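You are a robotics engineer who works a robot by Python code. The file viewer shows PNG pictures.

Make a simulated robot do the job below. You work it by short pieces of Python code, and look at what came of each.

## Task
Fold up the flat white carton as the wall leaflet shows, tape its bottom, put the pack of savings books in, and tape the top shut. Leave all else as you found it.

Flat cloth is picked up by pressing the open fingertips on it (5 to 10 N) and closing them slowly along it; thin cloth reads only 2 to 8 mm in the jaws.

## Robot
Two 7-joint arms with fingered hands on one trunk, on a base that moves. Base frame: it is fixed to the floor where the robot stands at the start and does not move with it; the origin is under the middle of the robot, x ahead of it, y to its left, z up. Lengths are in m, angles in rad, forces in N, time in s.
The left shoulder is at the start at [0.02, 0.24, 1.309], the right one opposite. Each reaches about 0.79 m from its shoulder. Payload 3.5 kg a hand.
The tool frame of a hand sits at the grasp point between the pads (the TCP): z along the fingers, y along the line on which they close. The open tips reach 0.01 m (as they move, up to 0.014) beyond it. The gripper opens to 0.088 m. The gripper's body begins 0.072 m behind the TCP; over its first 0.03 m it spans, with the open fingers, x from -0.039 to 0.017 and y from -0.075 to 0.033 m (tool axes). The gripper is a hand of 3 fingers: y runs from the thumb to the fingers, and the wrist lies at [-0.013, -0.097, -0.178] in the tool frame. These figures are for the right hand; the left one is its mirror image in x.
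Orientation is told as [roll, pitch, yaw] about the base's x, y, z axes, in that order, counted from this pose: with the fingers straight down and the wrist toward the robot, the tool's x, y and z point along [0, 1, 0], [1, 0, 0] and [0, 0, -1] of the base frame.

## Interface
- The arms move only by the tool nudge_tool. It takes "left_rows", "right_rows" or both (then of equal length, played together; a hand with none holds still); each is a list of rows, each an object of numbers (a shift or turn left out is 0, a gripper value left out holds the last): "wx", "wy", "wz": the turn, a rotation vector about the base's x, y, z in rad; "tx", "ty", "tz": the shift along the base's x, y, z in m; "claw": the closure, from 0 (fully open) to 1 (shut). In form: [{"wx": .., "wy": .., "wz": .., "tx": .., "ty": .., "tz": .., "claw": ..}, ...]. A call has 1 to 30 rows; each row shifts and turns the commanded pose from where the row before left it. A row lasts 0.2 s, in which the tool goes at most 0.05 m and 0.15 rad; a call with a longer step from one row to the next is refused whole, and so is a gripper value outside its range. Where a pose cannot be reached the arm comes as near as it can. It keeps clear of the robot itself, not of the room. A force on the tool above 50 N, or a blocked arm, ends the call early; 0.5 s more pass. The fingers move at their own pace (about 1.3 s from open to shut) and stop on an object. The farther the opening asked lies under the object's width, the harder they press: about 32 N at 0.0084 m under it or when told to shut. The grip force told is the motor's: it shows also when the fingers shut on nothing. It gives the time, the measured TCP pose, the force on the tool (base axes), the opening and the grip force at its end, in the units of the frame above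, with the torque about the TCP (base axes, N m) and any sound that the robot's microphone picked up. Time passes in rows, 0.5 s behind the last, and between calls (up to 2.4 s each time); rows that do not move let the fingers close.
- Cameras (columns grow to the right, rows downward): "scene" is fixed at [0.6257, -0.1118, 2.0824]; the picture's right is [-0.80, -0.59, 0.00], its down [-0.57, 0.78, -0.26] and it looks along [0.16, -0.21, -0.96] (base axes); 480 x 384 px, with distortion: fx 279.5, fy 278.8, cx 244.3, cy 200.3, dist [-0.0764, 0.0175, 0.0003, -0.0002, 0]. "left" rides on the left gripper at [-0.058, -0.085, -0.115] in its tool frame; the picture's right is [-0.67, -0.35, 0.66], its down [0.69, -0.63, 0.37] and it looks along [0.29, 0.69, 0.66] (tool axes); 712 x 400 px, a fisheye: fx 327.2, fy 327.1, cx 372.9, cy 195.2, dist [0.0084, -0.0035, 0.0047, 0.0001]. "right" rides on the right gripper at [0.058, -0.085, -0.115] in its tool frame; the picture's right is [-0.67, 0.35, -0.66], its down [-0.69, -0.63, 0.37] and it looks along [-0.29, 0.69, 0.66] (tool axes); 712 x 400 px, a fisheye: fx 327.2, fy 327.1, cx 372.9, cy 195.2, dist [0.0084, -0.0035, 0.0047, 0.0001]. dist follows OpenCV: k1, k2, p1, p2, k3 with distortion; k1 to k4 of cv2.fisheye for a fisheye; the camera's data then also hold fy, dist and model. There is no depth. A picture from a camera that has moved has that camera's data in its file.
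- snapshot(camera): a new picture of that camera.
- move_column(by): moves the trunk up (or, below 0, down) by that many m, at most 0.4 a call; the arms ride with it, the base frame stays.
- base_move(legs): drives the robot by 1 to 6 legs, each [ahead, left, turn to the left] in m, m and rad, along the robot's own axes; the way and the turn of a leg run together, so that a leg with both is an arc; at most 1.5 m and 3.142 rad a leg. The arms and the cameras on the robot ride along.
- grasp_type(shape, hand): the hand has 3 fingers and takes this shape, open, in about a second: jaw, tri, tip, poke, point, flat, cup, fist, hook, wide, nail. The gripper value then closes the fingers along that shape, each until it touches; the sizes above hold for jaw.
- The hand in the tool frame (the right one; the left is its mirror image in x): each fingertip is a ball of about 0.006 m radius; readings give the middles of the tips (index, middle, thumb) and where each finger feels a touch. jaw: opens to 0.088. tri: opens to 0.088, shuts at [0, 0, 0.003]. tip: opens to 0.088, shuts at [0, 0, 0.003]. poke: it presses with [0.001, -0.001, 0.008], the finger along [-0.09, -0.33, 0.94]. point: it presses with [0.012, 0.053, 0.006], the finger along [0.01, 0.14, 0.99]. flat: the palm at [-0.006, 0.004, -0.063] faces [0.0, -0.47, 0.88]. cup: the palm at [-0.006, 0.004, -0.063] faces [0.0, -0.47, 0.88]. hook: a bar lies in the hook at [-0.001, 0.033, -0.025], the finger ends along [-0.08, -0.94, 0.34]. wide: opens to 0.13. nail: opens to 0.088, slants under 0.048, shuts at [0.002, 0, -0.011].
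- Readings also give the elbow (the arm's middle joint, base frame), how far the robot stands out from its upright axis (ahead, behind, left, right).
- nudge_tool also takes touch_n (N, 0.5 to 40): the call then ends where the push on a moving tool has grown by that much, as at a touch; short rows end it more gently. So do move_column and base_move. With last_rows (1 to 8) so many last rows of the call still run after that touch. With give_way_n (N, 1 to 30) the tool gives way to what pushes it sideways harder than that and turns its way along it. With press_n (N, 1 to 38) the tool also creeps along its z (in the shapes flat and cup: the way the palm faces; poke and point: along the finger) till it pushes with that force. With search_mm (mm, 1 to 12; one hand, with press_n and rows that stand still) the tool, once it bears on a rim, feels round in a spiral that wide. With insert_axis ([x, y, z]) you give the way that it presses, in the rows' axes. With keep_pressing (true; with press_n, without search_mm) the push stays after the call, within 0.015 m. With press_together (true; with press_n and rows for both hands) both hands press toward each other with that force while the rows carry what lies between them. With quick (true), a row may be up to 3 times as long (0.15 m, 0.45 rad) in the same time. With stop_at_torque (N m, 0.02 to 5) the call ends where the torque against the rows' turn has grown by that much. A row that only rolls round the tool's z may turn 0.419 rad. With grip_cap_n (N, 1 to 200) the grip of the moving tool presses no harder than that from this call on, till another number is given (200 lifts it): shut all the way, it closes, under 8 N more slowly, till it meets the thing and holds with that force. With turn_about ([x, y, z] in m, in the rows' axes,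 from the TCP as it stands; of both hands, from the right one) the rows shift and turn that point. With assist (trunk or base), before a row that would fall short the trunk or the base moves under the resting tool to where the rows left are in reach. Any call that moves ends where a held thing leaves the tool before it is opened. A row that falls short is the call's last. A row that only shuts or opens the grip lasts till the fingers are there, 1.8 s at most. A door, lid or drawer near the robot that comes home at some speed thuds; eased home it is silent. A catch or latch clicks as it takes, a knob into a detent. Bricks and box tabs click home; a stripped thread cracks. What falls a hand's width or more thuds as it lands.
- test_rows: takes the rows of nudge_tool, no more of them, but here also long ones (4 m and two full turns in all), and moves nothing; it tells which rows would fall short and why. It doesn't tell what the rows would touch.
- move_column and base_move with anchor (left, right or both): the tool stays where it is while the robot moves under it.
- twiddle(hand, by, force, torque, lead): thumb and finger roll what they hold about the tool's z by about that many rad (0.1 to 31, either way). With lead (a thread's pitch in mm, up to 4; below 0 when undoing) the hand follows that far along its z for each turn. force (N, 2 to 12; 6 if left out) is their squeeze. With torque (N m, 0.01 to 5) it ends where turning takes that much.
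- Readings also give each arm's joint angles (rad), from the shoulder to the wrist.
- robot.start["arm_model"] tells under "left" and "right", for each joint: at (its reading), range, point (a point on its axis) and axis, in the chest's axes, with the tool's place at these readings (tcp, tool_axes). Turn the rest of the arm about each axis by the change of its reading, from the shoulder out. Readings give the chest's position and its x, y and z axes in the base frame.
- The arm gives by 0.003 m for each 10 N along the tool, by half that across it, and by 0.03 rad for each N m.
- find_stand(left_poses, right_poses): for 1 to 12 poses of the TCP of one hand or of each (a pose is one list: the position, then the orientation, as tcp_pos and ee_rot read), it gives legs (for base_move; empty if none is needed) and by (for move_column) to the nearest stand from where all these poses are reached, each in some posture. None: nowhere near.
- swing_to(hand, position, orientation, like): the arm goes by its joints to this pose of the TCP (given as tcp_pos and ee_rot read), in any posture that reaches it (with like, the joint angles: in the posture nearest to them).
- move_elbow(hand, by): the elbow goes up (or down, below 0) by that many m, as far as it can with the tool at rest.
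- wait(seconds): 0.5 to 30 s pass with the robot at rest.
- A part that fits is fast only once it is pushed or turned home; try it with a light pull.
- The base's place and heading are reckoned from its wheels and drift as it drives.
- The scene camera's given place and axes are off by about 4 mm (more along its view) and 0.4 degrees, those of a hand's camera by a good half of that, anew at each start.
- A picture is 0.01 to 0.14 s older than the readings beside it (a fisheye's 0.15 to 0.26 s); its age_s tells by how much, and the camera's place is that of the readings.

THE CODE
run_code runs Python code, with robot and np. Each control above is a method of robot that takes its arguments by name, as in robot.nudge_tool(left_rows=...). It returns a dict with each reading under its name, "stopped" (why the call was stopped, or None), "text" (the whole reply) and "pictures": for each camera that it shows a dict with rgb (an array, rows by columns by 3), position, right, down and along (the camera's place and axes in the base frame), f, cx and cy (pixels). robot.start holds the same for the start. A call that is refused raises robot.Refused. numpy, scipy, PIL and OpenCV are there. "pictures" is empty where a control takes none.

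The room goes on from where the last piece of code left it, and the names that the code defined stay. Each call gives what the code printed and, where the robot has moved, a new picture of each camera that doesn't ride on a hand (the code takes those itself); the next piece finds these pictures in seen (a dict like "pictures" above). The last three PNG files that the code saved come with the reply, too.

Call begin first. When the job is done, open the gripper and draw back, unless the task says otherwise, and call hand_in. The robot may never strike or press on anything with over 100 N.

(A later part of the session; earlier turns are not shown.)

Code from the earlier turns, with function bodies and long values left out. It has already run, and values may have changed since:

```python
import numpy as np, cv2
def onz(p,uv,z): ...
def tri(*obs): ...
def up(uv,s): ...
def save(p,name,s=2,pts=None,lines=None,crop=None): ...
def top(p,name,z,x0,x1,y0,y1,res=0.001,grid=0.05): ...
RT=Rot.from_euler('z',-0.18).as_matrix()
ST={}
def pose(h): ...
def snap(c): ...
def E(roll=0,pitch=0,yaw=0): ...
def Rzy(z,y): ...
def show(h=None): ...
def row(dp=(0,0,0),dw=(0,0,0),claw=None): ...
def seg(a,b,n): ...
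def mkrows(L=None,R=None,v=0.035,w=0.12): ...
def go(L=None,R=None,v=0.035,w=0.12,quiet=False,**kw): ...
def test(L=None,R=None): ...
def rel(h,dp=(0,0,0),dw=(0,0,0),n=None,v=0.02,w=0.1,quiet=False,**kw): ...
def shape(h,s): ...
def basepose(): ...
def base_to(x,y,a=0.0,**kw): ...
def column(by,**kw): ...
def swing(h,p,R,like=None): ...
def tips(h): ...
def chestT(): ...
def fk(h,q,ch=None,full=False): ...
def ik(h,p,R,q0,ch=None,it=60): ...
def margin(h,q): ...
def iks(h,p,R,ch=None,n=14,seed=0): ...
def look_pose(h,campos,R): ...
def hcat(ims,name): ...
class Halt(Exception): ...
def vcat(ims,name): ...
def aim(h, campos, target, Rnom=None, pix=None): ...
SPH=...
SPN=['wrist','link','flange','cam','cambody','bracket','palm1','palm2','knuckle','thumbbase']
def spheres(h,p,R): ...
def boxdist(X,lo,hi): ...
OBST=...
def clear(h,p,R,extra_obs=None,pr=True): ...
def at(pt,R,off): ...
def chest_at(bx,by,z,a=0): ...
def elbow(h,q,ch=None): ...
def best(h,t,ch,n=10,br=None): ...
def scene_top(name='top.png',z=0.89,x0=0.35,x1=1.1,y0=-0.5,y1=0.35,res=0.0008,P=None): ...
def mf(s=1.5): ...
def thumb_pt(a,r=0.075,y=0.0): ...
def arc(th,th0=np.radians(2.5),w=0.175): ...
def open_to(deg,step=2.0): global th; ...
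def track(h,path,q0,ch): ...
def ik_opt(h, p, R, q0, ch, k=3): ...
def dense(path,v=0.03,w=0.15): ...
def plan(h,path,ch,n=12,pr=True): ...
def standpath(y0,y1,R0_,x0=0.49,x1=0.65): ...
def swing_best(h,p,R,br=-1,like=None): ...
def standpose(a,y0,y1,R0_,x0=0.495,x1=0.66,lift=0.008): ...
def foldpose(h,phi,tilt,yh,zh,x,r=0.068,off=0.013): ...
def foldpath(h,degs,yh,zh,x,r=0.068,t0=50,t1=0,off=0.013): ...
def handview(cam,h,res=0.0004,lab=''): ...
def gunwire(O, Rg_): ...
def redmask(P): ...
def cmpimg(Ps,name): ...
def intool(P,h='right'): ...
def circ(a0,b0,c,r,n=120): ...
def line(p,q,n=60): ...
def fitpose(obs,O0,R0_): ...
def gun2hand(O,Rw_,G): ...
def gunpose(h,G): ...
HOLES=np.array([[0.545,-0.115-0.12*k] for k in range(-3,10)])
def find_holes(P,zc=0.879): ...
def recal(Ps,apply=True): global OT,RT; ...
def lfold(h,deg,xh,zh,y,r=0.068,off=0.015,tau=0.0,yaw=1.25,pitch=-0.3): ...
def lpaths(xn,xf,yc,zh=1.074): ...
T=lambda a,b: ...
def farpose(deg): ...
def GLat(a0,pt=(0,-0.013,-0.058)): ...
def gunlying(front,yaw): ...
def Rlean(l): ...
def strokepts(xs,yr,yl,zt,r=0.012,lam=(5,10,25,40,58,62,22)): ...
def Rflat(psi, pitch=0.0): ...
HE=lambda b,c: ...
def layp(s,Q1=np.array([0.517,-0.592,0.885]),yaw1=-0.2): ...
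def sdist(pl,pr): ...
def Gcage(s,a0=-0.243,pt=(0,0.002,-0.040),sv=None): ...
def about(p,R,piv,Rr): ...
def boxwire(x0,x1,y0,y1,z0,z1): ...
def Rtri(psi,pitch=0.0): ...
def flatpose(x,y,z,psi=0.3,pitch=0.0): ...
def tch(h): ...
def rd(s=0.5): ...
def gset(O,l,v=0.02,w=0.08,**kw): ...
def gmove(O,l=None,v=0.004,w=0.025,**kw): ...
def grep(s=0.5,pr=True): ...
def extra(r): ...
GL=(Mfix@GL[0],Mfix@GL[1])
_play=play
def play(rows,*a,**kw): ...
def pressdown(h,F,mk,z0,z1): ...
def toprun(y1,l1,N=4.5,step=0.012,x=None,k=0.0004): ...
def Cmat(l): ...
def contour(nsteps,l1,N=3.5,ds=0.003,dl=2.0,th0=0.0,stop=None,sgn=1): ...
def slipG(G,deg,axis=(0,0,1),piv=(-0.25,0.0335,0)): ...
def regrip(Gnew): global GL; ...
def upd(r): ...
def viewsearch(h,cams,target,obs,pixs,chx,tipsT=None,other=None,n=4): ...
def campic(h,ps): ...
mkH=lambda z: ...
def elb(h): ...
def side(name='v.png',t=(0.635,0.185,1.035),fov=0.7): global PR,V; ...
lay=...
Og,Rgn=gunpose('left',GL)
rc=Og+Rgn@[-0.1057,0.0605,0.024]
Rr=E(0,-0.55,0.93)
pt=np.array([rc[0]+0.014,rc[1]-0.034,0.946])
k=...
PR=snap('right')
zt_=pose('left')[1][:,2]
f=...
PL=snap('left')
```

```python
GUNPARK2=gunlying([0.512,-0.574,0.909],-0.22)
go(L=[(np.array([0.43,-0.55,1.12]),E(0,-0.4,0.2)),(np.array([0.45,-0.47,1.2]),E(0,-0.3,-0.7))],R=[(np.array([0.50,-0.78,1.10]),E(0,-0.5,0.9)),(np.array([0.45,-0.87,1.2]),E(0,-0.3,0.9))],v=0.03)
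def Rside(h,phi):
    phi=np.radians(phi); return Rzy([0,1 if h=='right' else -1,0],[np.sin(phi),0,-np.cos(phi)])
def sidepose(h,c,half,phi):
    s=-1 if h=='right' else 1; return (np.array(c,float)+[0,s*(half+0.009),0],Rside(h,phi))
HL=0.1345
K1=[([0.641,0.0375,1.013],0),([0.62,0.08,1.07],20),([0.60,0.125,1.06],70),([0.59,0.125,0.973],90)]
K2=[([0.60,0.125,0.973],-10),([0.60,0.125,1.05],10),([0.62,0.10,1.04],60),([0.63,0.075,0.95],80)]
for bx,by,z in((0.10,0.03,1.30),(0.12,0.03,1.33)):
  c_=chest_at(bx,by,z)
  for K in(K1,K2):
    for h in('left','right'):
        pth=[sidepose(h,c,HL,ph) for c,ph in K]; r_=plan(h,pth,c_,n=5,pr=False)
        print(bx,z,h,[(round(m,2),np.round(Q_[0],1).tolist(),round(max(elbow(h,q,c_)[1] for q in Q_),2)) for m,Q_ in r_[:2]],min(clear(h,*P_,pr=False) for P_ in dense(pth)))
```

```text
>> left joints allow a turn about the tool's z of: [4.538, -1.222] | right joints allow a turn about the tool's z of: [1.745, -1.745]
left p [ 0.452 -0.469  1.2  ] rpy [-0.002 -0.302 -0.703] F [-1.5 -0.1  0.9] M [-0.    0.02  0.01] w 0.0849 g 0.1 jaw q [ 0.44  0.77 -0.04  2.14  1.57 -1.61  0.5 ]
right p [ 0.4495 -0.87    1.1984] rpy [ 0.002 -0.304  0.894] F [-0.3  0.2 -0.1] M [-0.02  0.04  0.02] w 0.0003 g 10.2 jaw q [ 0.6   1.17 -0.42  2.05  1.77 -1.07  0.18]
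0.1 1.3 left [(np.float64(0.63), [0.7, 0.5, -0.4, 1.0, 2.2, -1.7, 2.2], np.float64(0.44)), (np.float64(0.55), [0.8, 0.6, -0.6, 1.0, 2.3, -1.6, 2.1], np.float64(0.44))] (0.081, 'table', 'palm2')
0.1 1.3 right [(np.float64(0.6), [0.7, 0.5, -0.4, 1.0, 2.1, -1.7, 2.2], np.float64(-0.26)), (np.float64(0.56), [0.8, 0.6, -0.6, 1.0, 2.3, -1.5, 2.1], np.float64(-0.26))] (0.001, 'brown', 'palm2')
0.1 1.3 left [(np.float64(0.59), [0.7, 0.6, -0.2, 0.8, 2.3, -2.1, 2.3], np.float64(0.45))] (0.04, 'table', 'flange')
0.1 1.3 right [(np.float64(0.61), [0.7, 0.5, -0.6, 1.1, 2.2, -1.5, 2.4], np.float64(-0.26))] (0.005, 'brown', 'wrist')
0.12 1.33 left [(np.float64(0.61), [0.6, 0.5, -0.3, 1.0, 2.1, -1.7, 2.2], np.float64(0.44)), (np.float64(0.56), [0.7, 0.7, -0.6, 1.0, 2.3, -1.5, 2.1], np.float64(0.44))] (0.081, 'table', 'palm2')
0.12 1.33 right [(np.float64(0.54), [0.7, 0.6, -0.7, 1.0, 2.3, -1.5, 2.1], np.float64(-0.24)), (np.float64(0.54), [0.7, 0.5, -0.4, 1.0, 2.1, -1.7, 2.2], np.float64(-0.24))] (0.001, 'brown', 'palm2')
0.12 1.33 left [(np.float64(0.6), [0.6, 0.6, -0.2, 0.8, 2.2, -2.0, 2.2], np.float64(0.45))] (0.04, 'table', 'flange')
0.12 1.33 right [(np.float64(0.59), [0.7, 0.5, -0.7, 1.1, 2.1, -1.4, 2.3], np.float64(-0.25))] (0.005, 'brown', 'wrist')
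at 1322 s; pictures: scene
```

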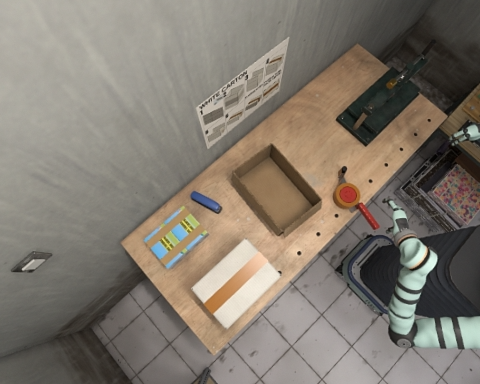

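```python
import inspect, time
show(); print(basepose()); print(OBST); print(elb('left'),elb('right')); print(list(ST.keys()))
print(SPN); print(np.round(SPH,3) if not isinstance(SPH,dict) else SPH)
P=snap('scene'); save(P,'s.png',2)
```

```text
left p [ 0.452 -0.469  1.2  ] rpy [-0.002 -0.302 -0.703] F [-1.5 -0.1  0.9] M [-0.    0.02  0.01] w 0.0849 g 0.1 jaw q [ 0.44  0.77 -0.04  2.14  1.57 -1.61  0.5 ]
right p [ 0.4495 -0.87    1.1984] rpy [ 0.002 -0.304  0.894] F [-0.3  0.2 -0.1] M [-0.02  0.04  0.02] w 0.0003 g 10.2 jaw q [ 0.6   1.17 -0.42  2.05  1.77 -1.07  0.18]
(array([-0.0022, -0.6726]), np.float64(-0.011672113570860287))
{'table': ([0.495, -1.3, 0.79], [1.11, 0.3, 0.88]), 'brown': ([0.62, -0.49, 0.87], [0.99, -0.205, 1.01]), 'pack': ([0.872, -0.015, 0.87], [1.03, 0.21, 0.948]), 'stapler': ([0.89, -0.13, 0.87], [1.05, -0.05, 0.93]), 'green': ([0.66, -1.3, 0.87], [0.87, -0.81, 1.11]), 'wall': ([1.107, -2, 0], [1.5, 2, 2]), 'shelf': ([-0.7, 0.61, 0], [0.38, 1.0, 1.65])}
[ 0.162 -0.238  1.166] [ 0.154 -1.168  1.265]
['stopped', 'text', 't', 'left_tcp_pos', 'left_ee_rot', 'left_force', 'left_moment', 'left_width', 'left_grip_force', 'left_shape', 'left_fingertips', 'left_joint angles', 'left_elbow', 'right_tcp_pos', 'right_ee_rot', 'right_force', 'right_moment', 'right_width', 'right_grip_force', 'right_shape', 'right_fingertips', 'right_joint angles', 'right_elbow', 'trunk travel left (down, up)', 'robot x, y, heading', 'stands out', 'chest position', 'chest axes', 'arm_model', "left joints allow a turn about the tool's z of", "right joints allow a turn about the tool's z of", 'the left hand was carried 0.015 m aside', 'right hand out of reach, approached as far as the arm can', 'left hand out of reach, approached as far as the arm can', 'the left hand was carried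 0.019 m aside', 'left_mean force', 'right_mean force', 'right_touch', 'stopped in row 9 (right hand)', 'left_touch', 'stopped in row 5 (left hand)', 'stopped in row 9 (left hand)', 'stopped in row 10 (left hand)', 'stopped in row 8 (left hand)', 'stopped in row 15 (left hand)', 'stopped in row 4 (left hand)', 'stops so far', 'stopped in leg 1', 'heard']
['wrist', 'link', 'flange', 'cam', 'cambody', 'bracket', 'palm1', 'palm2', 'knuckle', 'thumbbase']
[[-0.013 -0.097 -0.178  0.058]
 [-0.013 -0.072 -0.145  0.035]
 [-0.013 -0.052 -0.118  0.036]
 [ 0.058 -0.085 -0.115  0.015]
 [ 0.066 -0.1   -0.135  0.024]
 [ 0.035 -0.068 -0.115  0.015]
 [-0.005 -0.03  -0.09   0.022]
 [-0.003  0.    -0.078  0.02 ]
 [ 0.     0.022 -0.068  0.016]
 [ 0.    -0.024 -0.062  0.014]]
at 1324 s; pictures: s.png
```

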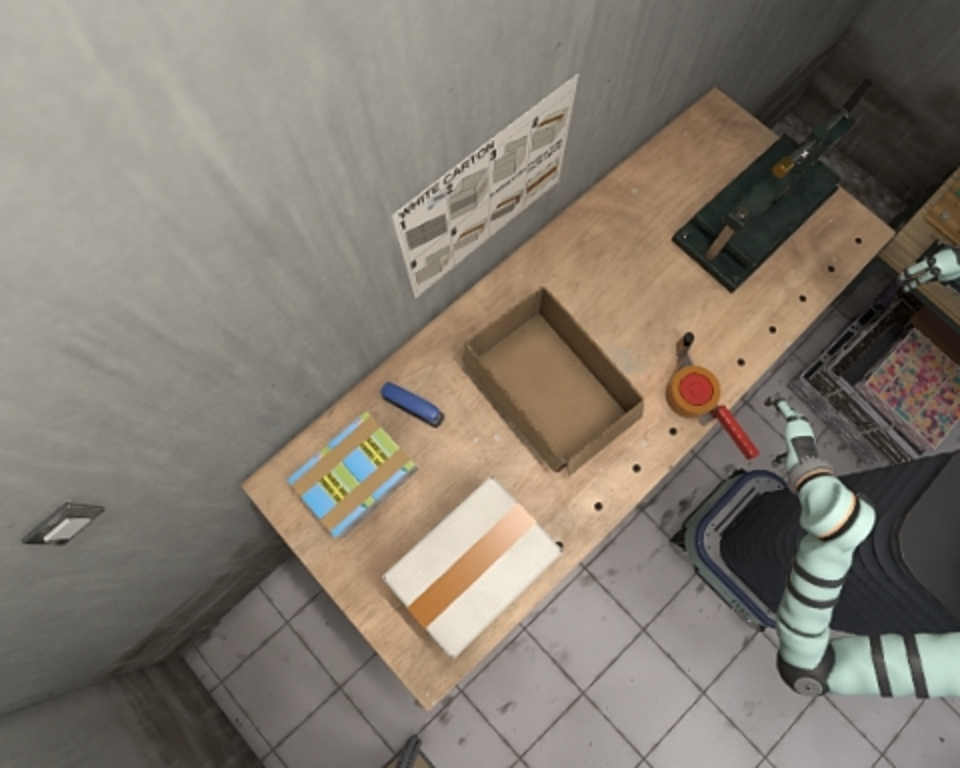

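```python
r=base_to(0.0,0.02,0.0)
print(ST['stopped']); show(); print(elb('left'),elb('right'))
PL=snap('left'); PR=snap('right'); hcat([PL['rgb'],PR['rgb']],'lr.png')
```

```text
base (array([0.0033, 0.0086]), np.float64(-0.0006721135708602777)) [0.505, 0.261, 0.511, 0.575]
None
left p [0.4522 0.2157 1.1999] rpy [-0.    -0.301 -0.699] F [ 0.4 -0.3  0. ] M [-0.01 -0.02  0.  ] w 0.0849 g 0.0 jaw q [ 0.44  0.77 -0.04  2.14  1.57 -1.61  0.5 ]
right p [ 0.4523 -0.1859  1.1985] rpy [ 0.003 -0.303  0.897] F [ 0.  -0.2  0. ] M [ 0.03 -0.    0.02] w 0.0003 g 10.0 jaw q [ 0.6   1.17 -0.42  2.05  1.77 -1.07  0.18]
[0.162 0.447 1.162] [ 0.158 -0.484  1.268]
Traceback (most recent call last):
  File "code197", line 3, in <module>
    PL=snap('left'); PR=snap('right'); hcat([PL['rgb'],PR['rgb']],'lr.png')
                                       ~~~~^^^^^^^^^^^^^^^^^^^^^^^^^^^^^^^^
  File "code14", line 11, in hcat
    W=sum(i.width for i in ims); H=max(i.height for i in ims); o=Image.new('RGB',(W,H)); x=0
  File "code14", line 11, in <genexpr>
    W=sum(i.width for i in ims); H=max(i.height for i in ims); o=Image.new('RGB',(W,H)); x=0
          ^^^^^^^
AttributeError: 'numpy.ndarray' object has no attribute 'width'
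at 1330 s; pictures: scene
```

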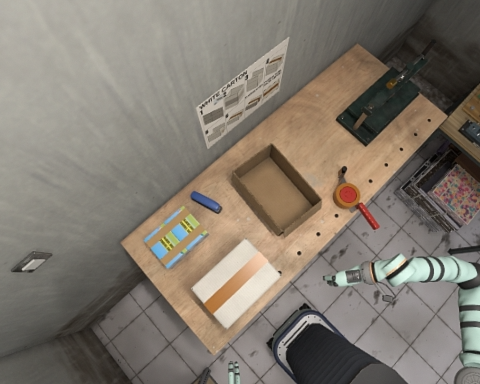

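```python
r=base_to(0.10,0.025,0.0)
print(ST['stopped']); show()
PL=snap('left'); PR=snap('right')
save(PL,'l.png',1.5); save(PR,'r.png',1.5)
```

```text
base (array([0.0994, 0.0303]), np.float64(-0.006672113570860283)) [0.509, 0.263, 0.514, 0.573]
None
left p [0.5534 0.2327 1.1985] rpy [-0.006 -0.299 -0.699] F [-0.4 -0.2 -0.2] M [ 0.04 -0.    0.02] w 0.0849 g 0.0 jaw q [ 0.44  0.77 -0.04  2.15  1.57 -1.61  0.5 ]
right p [ 0.5536 -0.1691  1.198 ] rpy [ 0.005 -0.299  0.896] F [ 0.  -0.2  0.9] M [-0.03 -0.01 -0.02] w 0.0003 g 10.1 jaw q [ 0.6   1.17 -0.41  2.05  1.77 -1.06  0.18]
at 1334 s; pictures: scene, l.png, r.png
```

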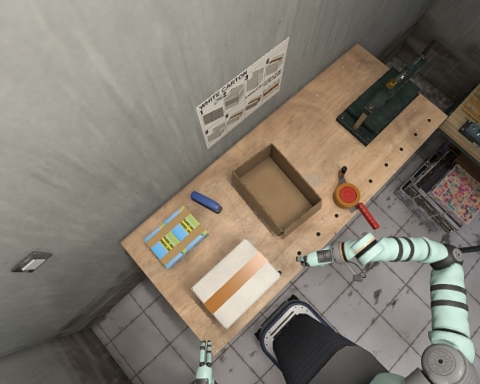

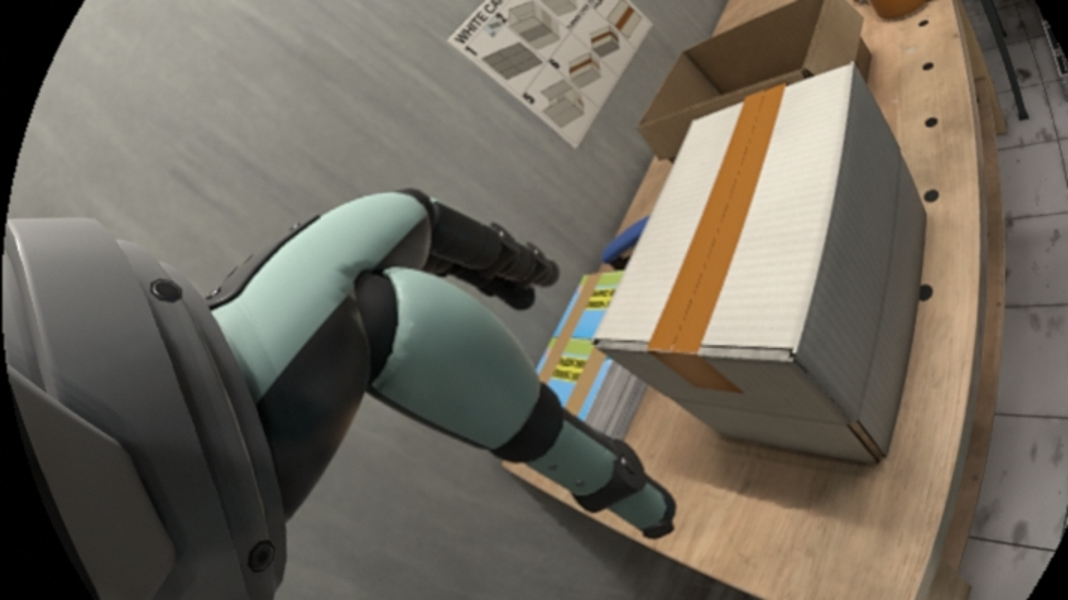

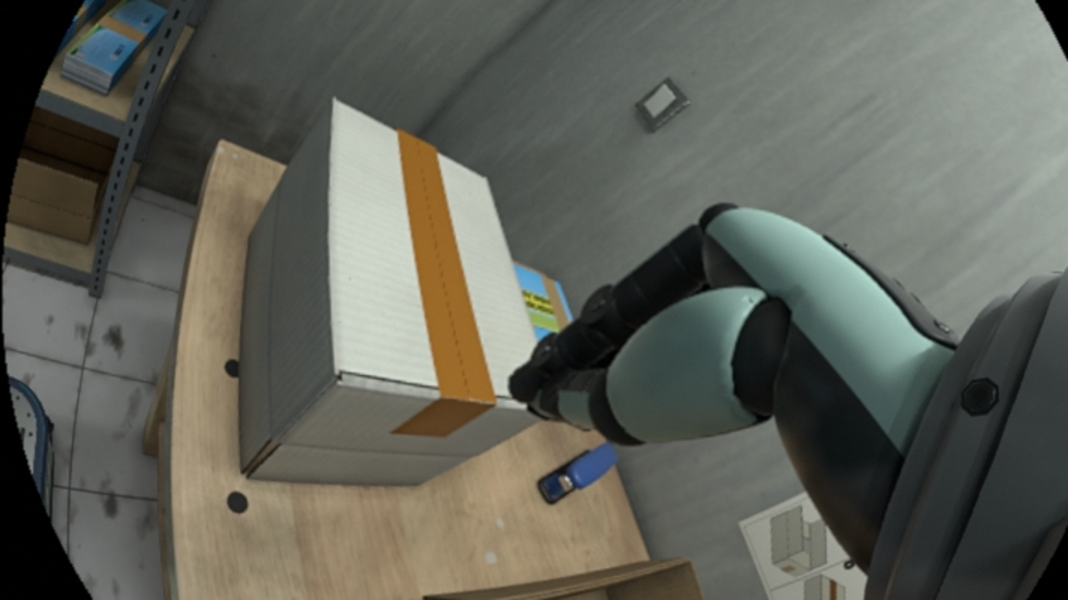

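```python
print(HOLES)
recal([PL,PR],apply=False)
for P_ in (PL,PR): print(np.round(find_holes(P_),4))
```

```text
[[ 0.545  0.245]
 [ 0.545  0.125]
 [ 0.545  0.005]
 [ 0.545 -0.115]
 [ 0.545 -0.235]
 [ 0.545 -0.355]
 [ 0.545 -0.475]
 [ 0.545 -0.595]
 [ 0.545 -0.715]
 [ 0.545 -0.835]
 [ 0.545 -0.955]
 [ 0.545 -1.075]
 [ 0.545 -1.195]]
holes [[0.553, -0.008], [0.551, -0.129], [0.546, -0.123], [0.548, -0.001]] rot 0 shift at holes [-0.0048  0.0102] resid 0.0043
[[ 0.5534 -0.0075]
 [ 0.5515 -0.129 ]]
[[ 0.5464 -0.1235]
 [ 0.5479 -0.0009]]
at 1334 s; pictures: none, as the robot has not moved
```

```python
recal([PR,PR,PL])
PL=snap('left'); PR=snap('right')
W=boxwire(0.548,0.734,-0.097,0.172,0.88,1.072)
save(PL,'l.png',1.5,lines=W); save(PR,'r.png',1.5,lines=W)
# corners
cs={'NL':((795,350),(334,99)),'NR':((852,65),(338,374)),'FL':((596,343),(487,178))}
for k,(a,b) in cs.items():
    print(k,tri((PL,up(a,1.5)),(PR,up(b,1.5))))
print(onz(PR,up((243,475),1.5),0.88), onz(PR,up((422,485),1.5),0.88), onz(PL,up((884,460),1.5),0.88), onz(PL,up((722,435),1.5),0.88))
```

```text
holes [[0.546, -0.123], [0.548, -0.001], [0.546, -0.123], [0.548, -0.001], [0.553, -0.008], [0.551, -0.129]] rot 0 shift at holes [-0.0039  0.0092] resid 0.0048
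NL (array([0.5534, 0.1645, 1.0759]), array([0.0021, 0.0021]))
NR (array([ 0.5494, -0.093 ,  1.0732]), array([0.0022, 0.0022]))
FL (array([0.7378, 0.1611, 1.0755]), array([0.0013, 0.0013]))
[ 0.5494 -0.0936  0.88  ] [ 0.736  -0.1007  0.88  ] [0.5604 0.1643 0.88  ] [0.7395 0.1638 0.88  ]
at 1336 s; pictures: l.png, r.png
```

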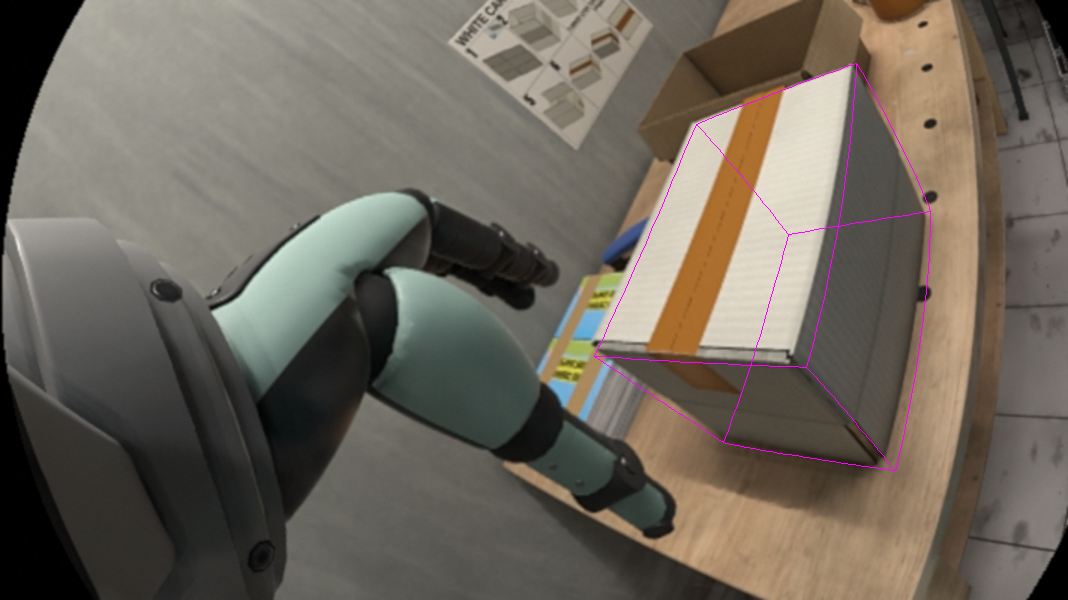

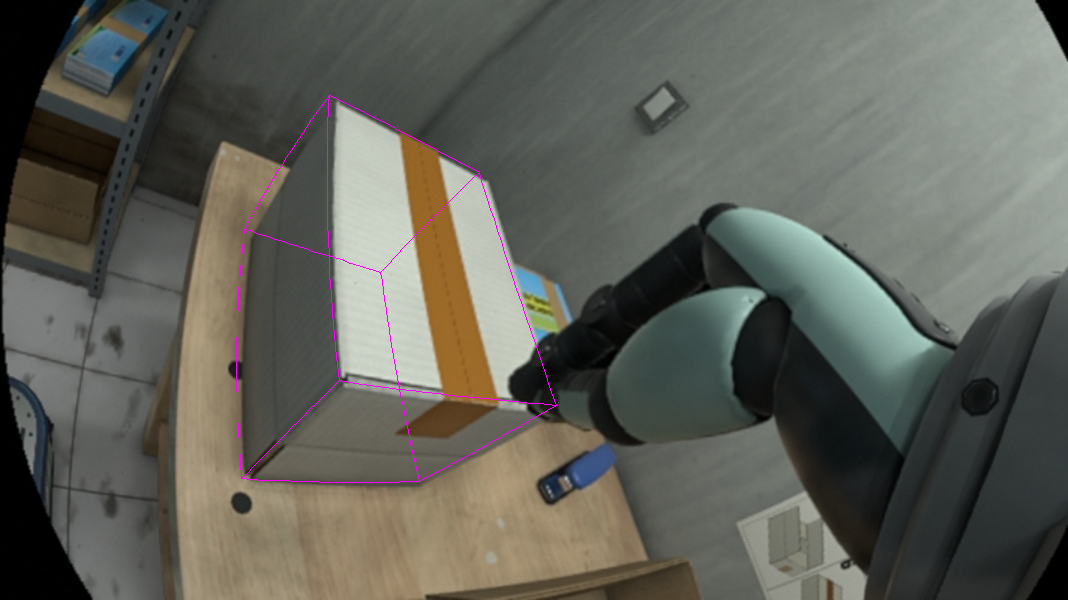

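```python
PL=snap('left'); PR=snap('right')
for P_ in (PL,PR): print(np.round(find_holes(P_),4))
recal([PR,PR,PL])
PL=snap('left'); PR=snap('right')
cs={'NL':((791,351),(336,101)),'NR':((852,67),(342,376)),'FL':((594,343),(489,181))}
for k,(a,b) in cs.items():
    print(k,tri((PL,up(a,1.5)),(PR,up(b,1.5))))
print(onz(PR,up((247,476),1.5),0.88), onz(PR,up((426,485),1.5),0.88), onz(PL,up((882,461),1.5),0.88), onz(PL,up((720,436),1.5),0.88))
save(PL,'l.png',1.5); save(PR,'r.png',1.5)
```

```text
[[ 0.5513  0.003 ]
 [ 0.5498 -0.1184]]
[[ 0.5472  0.0039]
 [ 0.5455 -0.117 ]]
holes [[0.547, 0.004], [0.545, -0.117], [0.547, 0.004], [0.545, -0.117], [0.551, 0.003], [0.55, -0.118]] rot 0 shift at holes [-0.0027  0.0019] resid 0.0035
NL (array([0.5536, 0.1666, 1.0749]), array([0.0022, 0.0022]))
NR (array([ 0.5487, -0.0915,  1.0716]), array([0.0011, 0.0011]))
FL (array([0.7399, 0.1624, 1.0738]), array([0.001, 0.001]))
[ 0.5502 -0.0924  0.88  ] [ 0.7384 -0.0991  0.88  ] [0.5593 0.1674 0.88  ] [0.7389 0.1673 0.88  ]
at 1339 s; pictures: l.png, r.png
```

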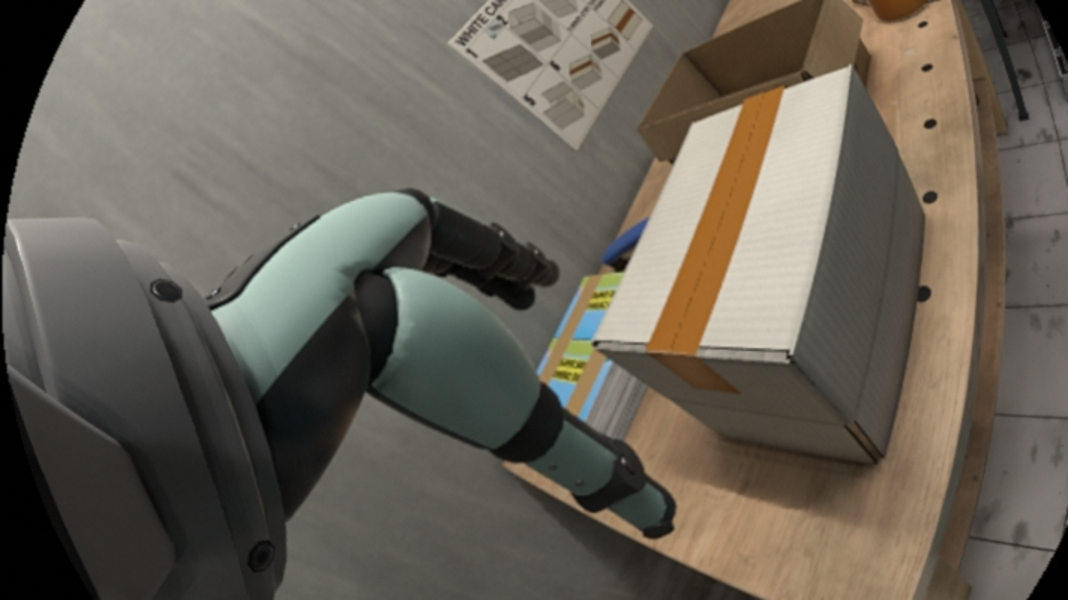

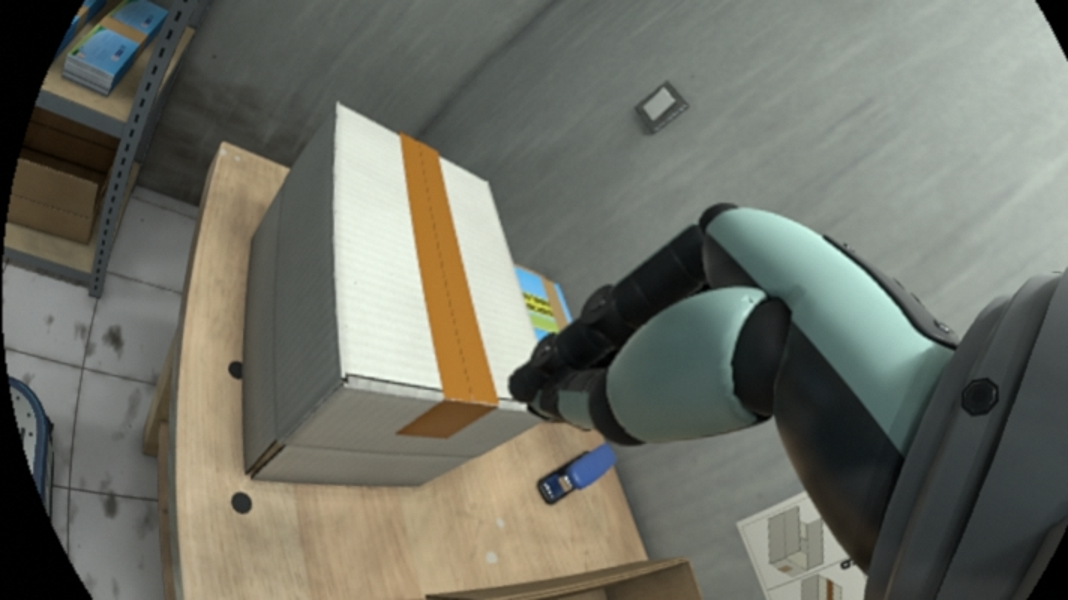

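```python
HL=0.131
K1=[([0.644,0.036,1.04],0),([0.635,0.06,1.085],10),([0.61,0.10,1.10],40),([0.58,0.115,1.06],75),([0.575,0.115,1.0],90),([0.575,0.115,0.973],90)]
K2=[([0.605,0.115,0.99],-10),([0.605,0.115,1.06],5),([0.61,0.11,1.06],40),([0.62,0.09,1.0],75),([0.62,0.09,0.955],80)]
for K in (K1,K2):
    for h in ('left','right'):
        path=[sidepose(h,c,HL,ph) for c,ph in K]
        print(h,[clear(h,*p,pr=False) for p in path])
        pre=sidepose(h,K[0][0],HL+0.012,K[0][1]); post=sidepose(h,K[-1][0],HL+0.012,K[-1][1]); print('   pre/post',clear(h,*pre,pr=False),clear(h,*post,pr=False))
        plan(h,path,None)
print(ST['chest position'],ST['trunk travel left (down, up)'])
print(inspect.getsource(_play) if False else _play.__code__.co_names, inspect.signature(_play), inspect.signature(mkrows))
```

```text
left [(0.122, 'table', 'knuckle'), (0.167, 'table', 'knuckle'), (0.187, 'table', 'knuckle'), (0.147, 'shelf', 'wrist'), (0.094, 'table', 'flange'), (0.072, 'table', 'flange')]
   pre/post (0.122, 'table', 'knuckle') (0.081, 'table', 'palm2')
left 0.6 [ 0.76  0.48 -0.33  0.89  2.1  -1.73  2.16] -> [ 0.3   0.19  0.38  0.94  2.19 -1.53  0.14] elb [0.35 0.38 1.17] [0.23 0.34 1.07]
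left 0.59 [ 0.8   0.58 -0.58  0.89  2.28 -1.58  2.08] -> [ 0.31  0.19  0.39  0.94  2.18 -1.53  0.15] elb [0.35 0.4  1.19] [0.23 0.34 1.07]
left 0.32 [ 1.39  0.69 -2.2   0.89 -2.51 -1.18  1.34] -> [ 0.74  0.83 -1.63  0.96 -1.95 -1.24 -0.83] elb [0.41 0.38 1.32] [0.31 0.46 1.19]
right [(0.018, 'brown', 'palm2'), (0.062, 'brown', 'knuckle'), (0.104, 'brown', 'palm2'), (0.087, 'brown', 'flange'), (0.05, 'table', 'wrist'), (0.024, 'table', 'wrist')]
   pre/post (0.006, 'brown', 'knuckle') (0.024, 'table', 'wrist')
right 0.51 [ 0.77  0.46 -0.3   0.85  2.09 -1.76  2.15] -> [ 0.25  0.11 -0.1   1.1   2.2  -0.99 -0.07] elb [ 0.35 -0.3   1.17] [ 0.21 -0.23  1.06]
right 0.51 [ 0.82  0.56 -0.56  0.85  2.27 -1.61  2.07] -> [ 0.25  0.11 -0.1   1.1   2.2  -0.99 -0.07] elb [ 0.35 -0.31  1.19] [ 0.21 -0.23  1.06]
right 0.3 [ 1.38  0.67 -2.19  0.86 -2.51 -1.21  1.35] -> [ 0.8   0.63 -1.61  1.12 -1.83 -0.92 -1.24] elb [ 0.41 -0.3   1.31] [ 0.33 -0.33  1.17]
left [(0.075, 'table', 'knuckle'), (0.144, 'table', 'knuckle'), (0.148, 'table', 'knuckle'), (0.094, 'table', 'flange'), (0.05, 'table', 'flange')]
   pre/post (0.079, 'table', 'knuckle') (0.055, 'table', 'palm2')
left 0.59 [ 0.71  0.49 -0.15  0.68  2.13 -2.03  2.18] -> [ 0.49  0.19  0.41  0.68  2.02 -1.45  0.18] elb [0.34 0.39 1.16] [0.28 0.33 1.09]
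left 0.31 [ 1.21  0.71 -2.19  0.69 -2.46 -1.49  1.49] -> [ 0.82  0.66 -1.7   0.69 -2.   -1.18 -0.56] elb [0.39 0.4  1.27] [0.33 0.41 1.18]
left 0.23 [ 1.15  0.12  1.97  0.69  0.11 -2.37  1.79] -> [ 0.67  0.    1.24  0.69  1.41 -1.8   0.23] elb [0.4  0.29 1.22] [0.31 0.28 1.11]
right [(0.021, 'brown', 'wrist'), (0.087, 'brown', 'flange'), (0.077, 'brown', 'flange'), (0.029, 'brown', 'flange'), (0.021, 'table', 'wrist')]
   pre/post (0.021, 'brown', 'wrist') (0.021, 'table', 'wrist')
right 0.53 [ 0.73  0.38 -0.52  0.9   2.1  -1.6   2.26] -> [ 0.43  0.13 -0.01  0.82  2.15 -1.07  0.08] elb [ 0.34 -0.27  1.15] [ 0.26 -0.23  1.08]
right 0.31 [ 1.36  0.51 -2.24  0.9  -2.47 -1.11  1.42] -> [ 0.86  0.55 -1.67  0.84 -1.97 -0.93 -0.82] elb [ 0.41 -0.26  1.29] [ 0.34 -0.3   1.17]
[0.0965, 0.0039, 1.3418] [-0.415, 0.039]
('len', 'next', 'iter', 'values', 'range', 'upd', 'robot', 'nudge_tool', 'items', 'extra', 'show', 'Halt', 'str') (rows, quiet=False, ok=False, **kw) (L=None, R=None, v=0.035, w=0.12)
at 1339 s; pictures: none, as the robot has not moved
```

```python
c0=np.array([0.644,0.036,1.043])
play({'left_rows':[row(claw=0.45)]*4,'right_rows':[row(claw=0.45)]*4},grip_cap_n=200)
up_={h:sidepose(h,c0+[0,0,0.08],HL+0.02,75) for h in ('left','right')}
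dn_={h:sidepose(h,c0,HL+0.012,75) for h in ('left','right')}
for h in ('left','right'):
    print([clear(h,*p,pr=False) for p in dense([pose(h),up_[h],dn_[h]])][-4:])
test(L=[up_['left'],dn_['left']],R=[up_['right'],dn_['right']])
```

```text
Traceback (most recent call last):
  File "code203", line 2, in <module>
    play({'left_rows':[row(claw=0.45)]*4,'right_rows':[row(claw=0.45)]*4},grip_cap_n=200)
    ~~~~^^^^^^^^^^^^^^^^^^^^^^^^^^^^^^^^^^^^^^^^^^^^^^^^^^^^^^^^^^^^^^^^^^^^^^^^^^^^^^^^^
  File "code156", line 4, in play
    return _play(rows,*a,**kw)
  File "code16", line 6, in play
    r=upd(robot.nudge_tool(**{h+'_rows':x[i:i+30] for h,x in rows.items()},**kw))
          ~~~~~~~~~~~~~~~~^^^^^^^^^^^^^^^^^^^^^^^^^^^^^^^^^^^^^^^^^^^^^^^^^^^^^^
Refused: give rows for one hand, or as many for the one as for the other
at 1339 s; pictures: none, as the robot has not moved
```

```python
play({'left':[row(claw=0.45)]*4,'right':[row(claw=0.45)]*4},grip_cap_n=200)
up_={h:sidepose(h,c0+[0,0,0.08],HL+0.02,75) for h in ('left','right')}
dn_={h:sidepose(h,c0,HL+0.012,75) for h in ('left','right')}
for h in ('left','right'):
    print([clear(h,*p,pr=False) for p in dense([pose(h),up_[h],dn_[h]])][-4:])
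test(L=[up_['left'],dn_['left']],R=[up_['right'],dn_['right']])
show()
for h in ('left','right'): print(np.round((tips(h)-pose(h)[0])@pose(h)[1],4))
```

```text
>> left joints allow a turn about the tool's z of: [4.538, -1.222] | right joints allow a turn about the tool's z of: [1.745, -1.745]
[(0.208, 'table', 'wrist'), (0.182, 'table', 'flange'), (0.155, 'table', 'flange'), (0.128, 'table', 'flange')]
[(0.082, 'brown', 'flange'), (0.056, 'brown', 'flange'), (0.031, 'brown', 'flange'), (0.009, 'brown', 'flange')]
TEST 7 every row is in reach
left fingertips at the last pose, as now bent (base frame): [[0.718, 0.004, 1.04], [0.715, 0.005, 1.027], [0.66, 0.019, 1.051]]
right fingertips at the last pose, as now bent (base frame): [[0.65, -0.287, 1.04], [0.646, -0.286, 1.025], [0.591, -0.274, 1.051]]
left p [0.543  0.2435 1.2001] rpy [-0.003 -0.302 -0.702] F [-0.3  0.4  0.3] M [-0.01 -0.04  0.  ] w 0.0477 g 0.1 jaw q [ 0.44  0.77 -0.04  2.14  1.57 -1.61  0.5 ]
right p [ 0.5415 -0.1565  1.1985] rpy [ 0.002 -0.303  0.896] F [ 0.1 -0.2 -0.3] M [-0.01 -0.03 -0.01] w 0.0466 g 0.1 jaw q [ 0.61  1.17 -0.42  2.04  1.77 -1.07  0.18]
[[-0.005   0.03    0.0035]
 [ 0.009   0.0294  0.0023]
 [-0.0002 -0.0305  0.0025]]
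[[ 0.0049  0.0301  0.0033]
 [-0.01    0.0297  0.0034]
 [-0.0001 -0.0316  0.0021]]
at 1343 s; pictures: scene
```

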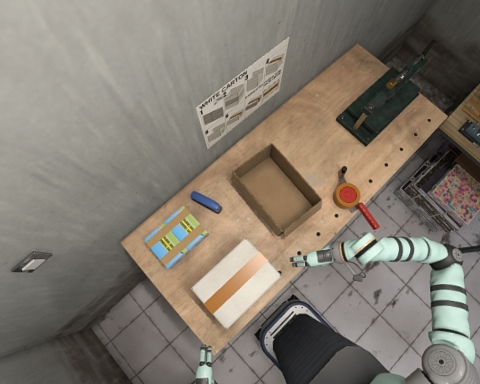

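```python
c0=np.array([0.618,0.0365,1.045])
up_={h:sidepose(h,c0+[0,0,0.07],HL+0.02,70) for h in ('left','right')}
dn_={h:sidepose(h,c0,HL+0.012,70) for h in ('left','right')}
clear('right',*dn_['right'])
go(L=[up_['left']],R=[up_['right']],v=0.025,touch_n=8)
PL=snap('left'); PR=snap('right')
W=boxwire(0.551,0.738,-0.095,0.167,0.88,1.072)+boxwire(0.62,0.99,-0.49,-0.205,0.88,1.01)
save(PL,'l.png',1.5,lines=W); save(PR,'r.png',1.5,lines=W)
```

```text
clear right [(0.014, 'brown', 'palm2'), (0.128, 'table', 'wrist'), (0.263, 'stapler', 'knuckle')]
   >> left joints allow a turn about the tool's z of: [1.571, -1.92] | right joints allow a turn about the tool's z of: [1.92, -1.571]
left p [0.6194 0.1943 1.1145] rpy [-1.571  0.349 -0.005] F [-0.1  0.3 -0.7] M [-0.02 -0.01  0.01] w 0.0477 g 0.1 jaw q [ 0.34  0.37  0.02  1.5   1.83 -1.18  1.08]
right p [ 0.6185 -0.1234  1.1162] rpy [1.571 0.348 0.002] F [-0.4  0.3 -0.5] M [-0.03  0.   -0.03] w 0.0466 g 0.2 jaw q [ 0.45  0.78 -0.49  1.49  2.26 -0.68  0.77]
at 1349 s; pictures: scene, l.png, r.png
```

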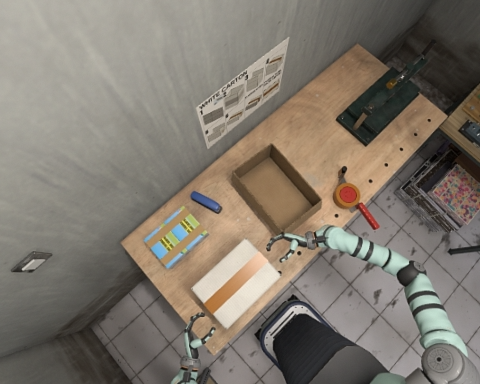

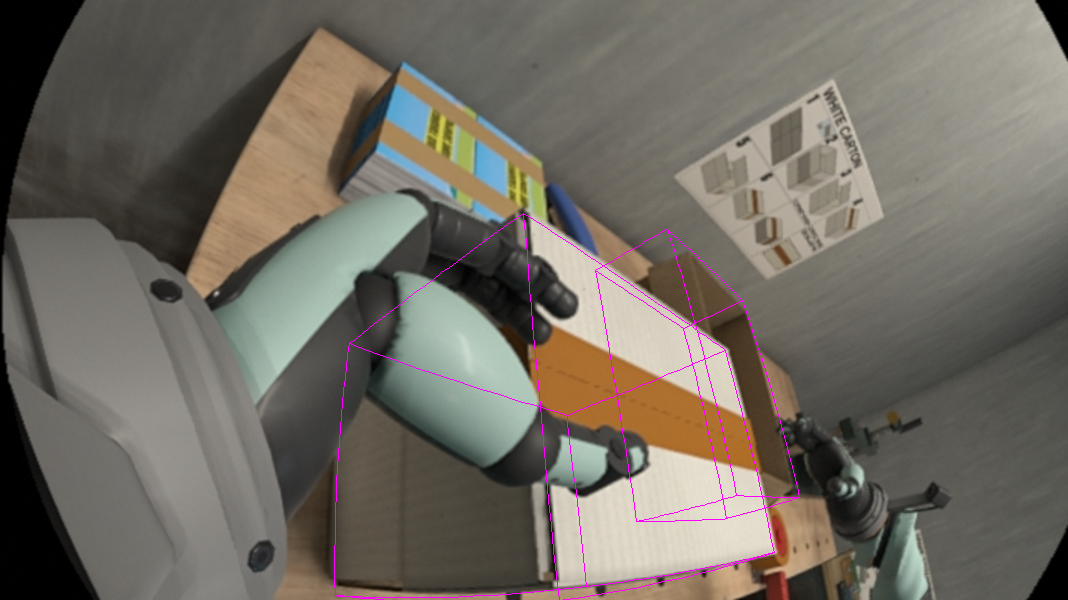

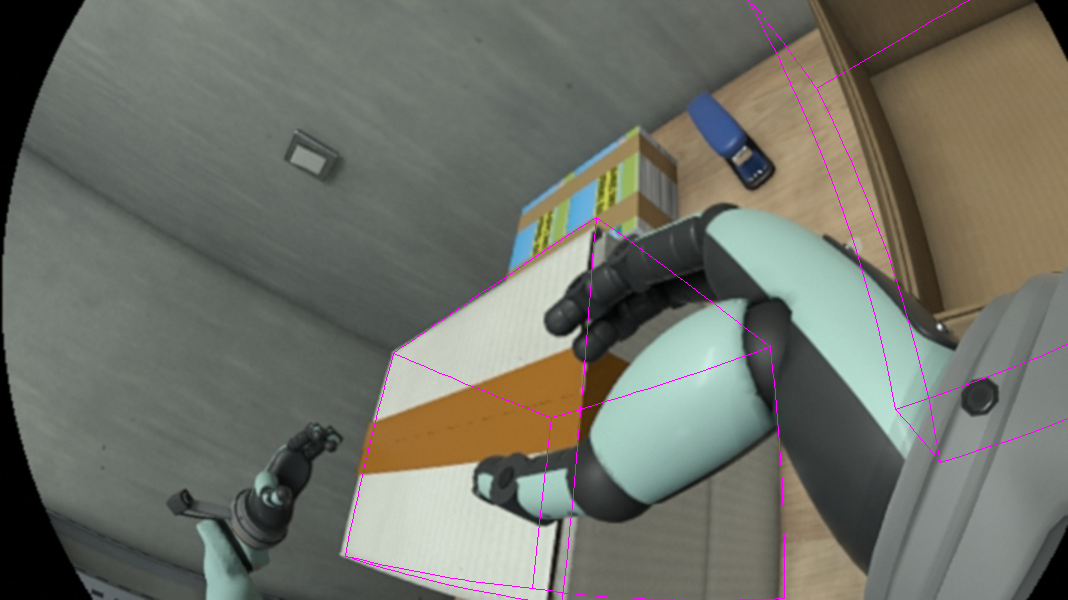

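```python
go(L=[dn_['left']],R=[dn_['right']],v=0.01,touch_n=4)
nr={h:sidepose(h,c0,HL+0.002,70) for h in ('left','right')}
go(L=[nr['left']],R=[nr['right']],v=0.003,touch_n=4)
print(rd(0.5))
r=play({'left':[row()]*5,'right':[row()]*5},press_together=True,press_n=5)
print(r['text'][:1500] if isinstance(r,dict) else r)
show(); print(rd(0.5),tch('left'),tch('right'))
```

```text
>> left joints allow a turn about the tool's z of: [1.047, -1.745] | right joints allow a turn about the tool's z of: [1.745, -1.047]
left p [0.6168 0.1902 1.047 ] rpy [-1.572  0.349  0.004] F [-0.3 -0.1  0.1] M [-0.02 -0.01 -0.01] w 0.0477 g 0.0 jaw q [ 0.32  0.27  0.06  1.32  1.85 -1.18  0.83]
right p [ 0.6183 -0.1153  1.0446] rpy [ 1.573  0.349 -0.004] F [-0.   0.1 -0.3] M [ 0.01  0.03 -0.02] w 0.0466 g 0.0 jaw q [ 0.4   0.61 -0.44  1.29  2.3  -0.77  0.56]
   >> left joints allow a turn about the tool's z of: [1.047, -1.745] | right joints allow a turn about the tool's z of: [1.745, -1.047]
left p [0.618  0.1804 1.0445] rpy [-1.572  0.349  0.003] F [-0.8  2.3  0.9] M [-0.01  0.01 -0.13] w 0.0481 g 0.1 jaw q [ 0.33  0.25  0.05  1.31  1.83 -1.16  0.82]
right p [ 0.6173 -0.1075  1.0437] rpy [ 1.567  0.356 -0.001] F [-0.1 -2.6 -0.2] M [-0.05  0.02 -0.06] w 0.0473 g 0.0 jaw q [ 0.41  0.61 -0.46  1.3   2.28 -0.75  0.58]
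(array([-0.7,  2.7,  0.2]), array([ 0.3, -2.4, -0.1]))
   >> left joints allow a turn about the tool's z of: [1.047, -1.745] | right joints allow a turn about the tool's z of: [1.745, -1.047]
t: 1355.1
left_tcp_pos: [0.6633, 0.0102, 1.0427]
left_ee_rot: [-1.57, 0.35, -0.235]
left_force: [0.6, 2.9, -1.1]
left_mean force: [0.15, 4.68, 0.44]
left_moment: [-0.01, 0.0, 0.01]
left_width: 0.0472
left_grip_force: 0.0
left_shape: jaw
left_fingertips: [[-0.005, 0.0288, 0.0029], [0.009, 0.0294, 0.0023], [-0.0004, -0.0315, 0.0022]]
left_touch: [[-0.0083, 0.031, 0.0094], -, [-0.0034, -0.0347, 0.0094]]
left_joint angles: [0.328, 0.253, 0.049, 1.307, 1.838, -1.166, 0.819]
left_elbow: [0.3296, 0.2647, 1.0755]
right_tcp_pos: [0.5946, -0.2669, 1.0452]
right_ee_rot: [1.563, 0.356, -0.241]
right_force: [0.5, -4.9, 1.1]
right_mean force: [-0.2, -4.76, 0.28]
right_moment: [-0.04, -0.02, -0.1]
right_width: 0.0477
right_grip_force: 0.0
right_shape: jaw
right_fingertips: [[0.0049, 0.0301, 0.0033], [-0.0094, 0.0302, 0.0027], [-0.0001, -0.0316, 0.0021]]
right_touch: [[0.0089, 0.0317, 0.0098], [-0.006, 0.0292, 0.0106], -]
right_joint angles: [0.412, 0.609, -0.461, 1.299, 2.278, -0.747, 0.581]
right_elbow: [0.1775, -0.4182, 1.121]
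left joints allow a turn about the tool's z of: [1.047, -1.745]
right joints allow a turn about the tool's z of: [1.745, -1.047]
trunk travel left (down, up): [-0.415, 0.039]
robot x, y, heading: [0.1189, 0.0004, -0.243]
stands out: [0.582, 0.263, 0.373, 0.466]
chest position: [0.0928, 0.0044, 1.3414]
chest axes: [[0.9706, -0.2406, -0.0072], [0.2406, 0.9706, 0.0002], [0.0069, -0.0019, 1.0]]
stops so far: 1
left p [0.6194 0.1784 1.0427] rpy [-1.57   0.35   0.001] F [-0.1  3.  -1.1] M [-0.01 -0.    0.01] w 0.0472 g 0.0 jaw q [ 0.33  0.25  0.05  1.31  1.84 -1.17  0.82]
right p [ 0.6175 -0.1071  1.0452] rpy [ 1.563  0.356 -0.005] F [ 1.6 -4.6  1.1] M [-0.03 -0.03 -0.1 ] w 0.0477 g 0.0 jaw q [ 0.41  0.61 -0.46  1.3   2.28 -0.75  0.58]
(array([-0.1,  5. , -0.4]), array([ 0.4, -4.2, -0.2])) [[-0.0084, 0.0326, 0.0103], [0.0076, 0.0284, 0.0101], [-0.0023, -0.0372, 0.0091]] [None, [-0.0075, 0.0286, 0.0103], None]
at 1356 s; pictures: scene
```

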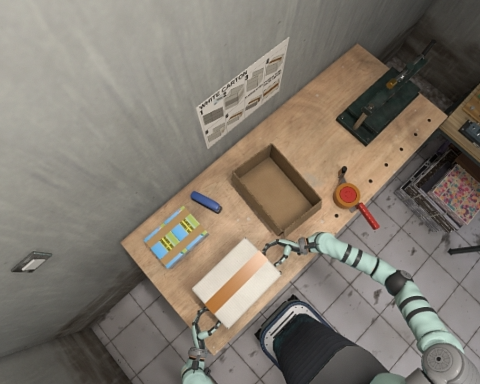

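```python
def mid(): return (pose('left')[0]+pose('right')[0])/2
def carry(steps,F,v=0.015,w=0.08,quiet=False,**kw):
    # steps: list of (dp,dw) in T about the middle between the TCPs
    rows=[]
    for dp,dw in steps:
        dp=np.array(dp,float); dw=np.array(dw,float)
        n=int(max(1,np.ceil(np.linalg.norm(dp)/v),np.ceil(np.linalg.norm(dw)/w)))
        rows+=[row(dp/n,dw/n)]*n
    for i in range(0,len(rows),30):
        ta=(RT@(mid()-pose('right')[0])).tolist()
        r=play({'left':rows[i:i+30],'right':rows[i:i+30]},press_together=True,press_n=F,turn_about=ta,quiet=True,**kw)
        if ST['stopped']: print('STOP',ST['stopped']); break
    if not quiet: show(); print('mid',np.round(mid(),4),'gap',round(float(np.linalg.norm(pose('left')[0]-pose('right')[0])),4),rd(0.5),[[t is not None for t in tch(h)] for h in ('left','right')])
carry([((0,0,0.012),(0,0,0)),((0,0.08,0),(0,0,0)),((0,0,-0.011),(0,0,0))],6,v=0.008)
```

```text
left p [0.6186 0.2588 1.0435] rpy [-1.57   0.352  0.004] F [-1.5  4.2 -0.5] M [0.02 0.   0.01] w 0.0485 g 0.0 jaw q [ 0.34  0.38  0.13  1.19  2.03 -1.31  0.77]
right p [ 0.6185 -0.028   1.0451] rpy [ 1.568  0.354 -0.004] F [ 0.7 -4.9 -0.9] M [-0.   -0.03 -0.04] w 0.0482 g 0.1 jaw q [ 0.46  0.52 -0.59  1.35  2.08 -0.54  0.66]
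mid [0.6185 0.1154 1.0443] gap 0.2868 (array([ 0.5,  4.9, -0.1]), array([ 0.1, -4.7, -0. ])) [[False, True, True], [False, True, True]]
at 1359 s; pictures: scene
```

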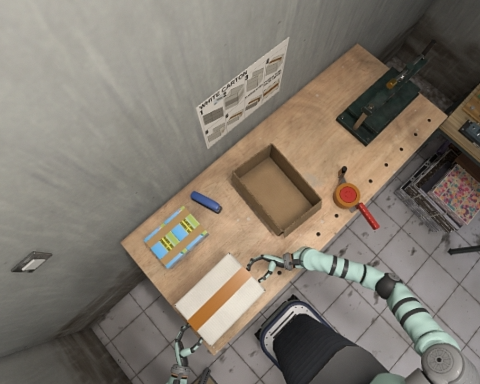

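```python
HL=0.134
def both(c,half,phi): return dict(L=[sidepose('left',c,half,phi)],R=[sidepose('right',c,half,phi)])
c=mid()
go(**both(c,HL+0.015,70),v=0.005,quiet=True)
c1=np.array([0.644,0.1155,1.02])
test(**both(c1,HL+0.015,0))
go(**both(c1,HL+0.015,0),v=0.02,w=0.1,touch_n=5)
PL=snap('left'); PR=snap('right')
W=boxwire(0.551,0.738,0.1155-0.133,0.1155+0.133,0.88,1.072)
save(PL,'l.png',1.5,lines=W); save(PR,'r.png',1.5,lines=W)
```

```text
TEST 4 every row is in reach
left fingertips at the last pose, as now bent (base frame): [[0.715, 0.094, 0.99], [0.701, 0.097, 0.99], [0.71, 0.096, 1.051]]
right fingertips at the last pose, as now bent (base frame): [[0.642, -0.208, 0.989], [0.628, -0.204, 0.989], [0.636, -0.208, 1.051]]
   >> left joints allow a turn about the tool's z of: [1.745, 0.0] | right joints allow a turn about the tool's z of: [0.175, -1.92]
left p [0.6452 0.2752 1.0193] rpy [-1.102  1.566  0.468] F [ 0.5 -0.1 -0.3] M [-0.01  0.03  0.03] w 0.0484 g 0.0 jaw q [ 0.87  0.55 -0.32  0.46  2.24 -1.88  1.89]
right p [ 0.6442 -0.0392  1.0188] rpy [1.952 1.566 0.381] F [-1.3 -0.5  0. ] M [-0.01  0.04 -0.01] w 0.0482 g 0.1 jaw q [ 0.96  0.56 -1.05  0.82  2.54 -1.27  1.9 ]
at 1364 s; pictures: scene, l.png, r.png
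```

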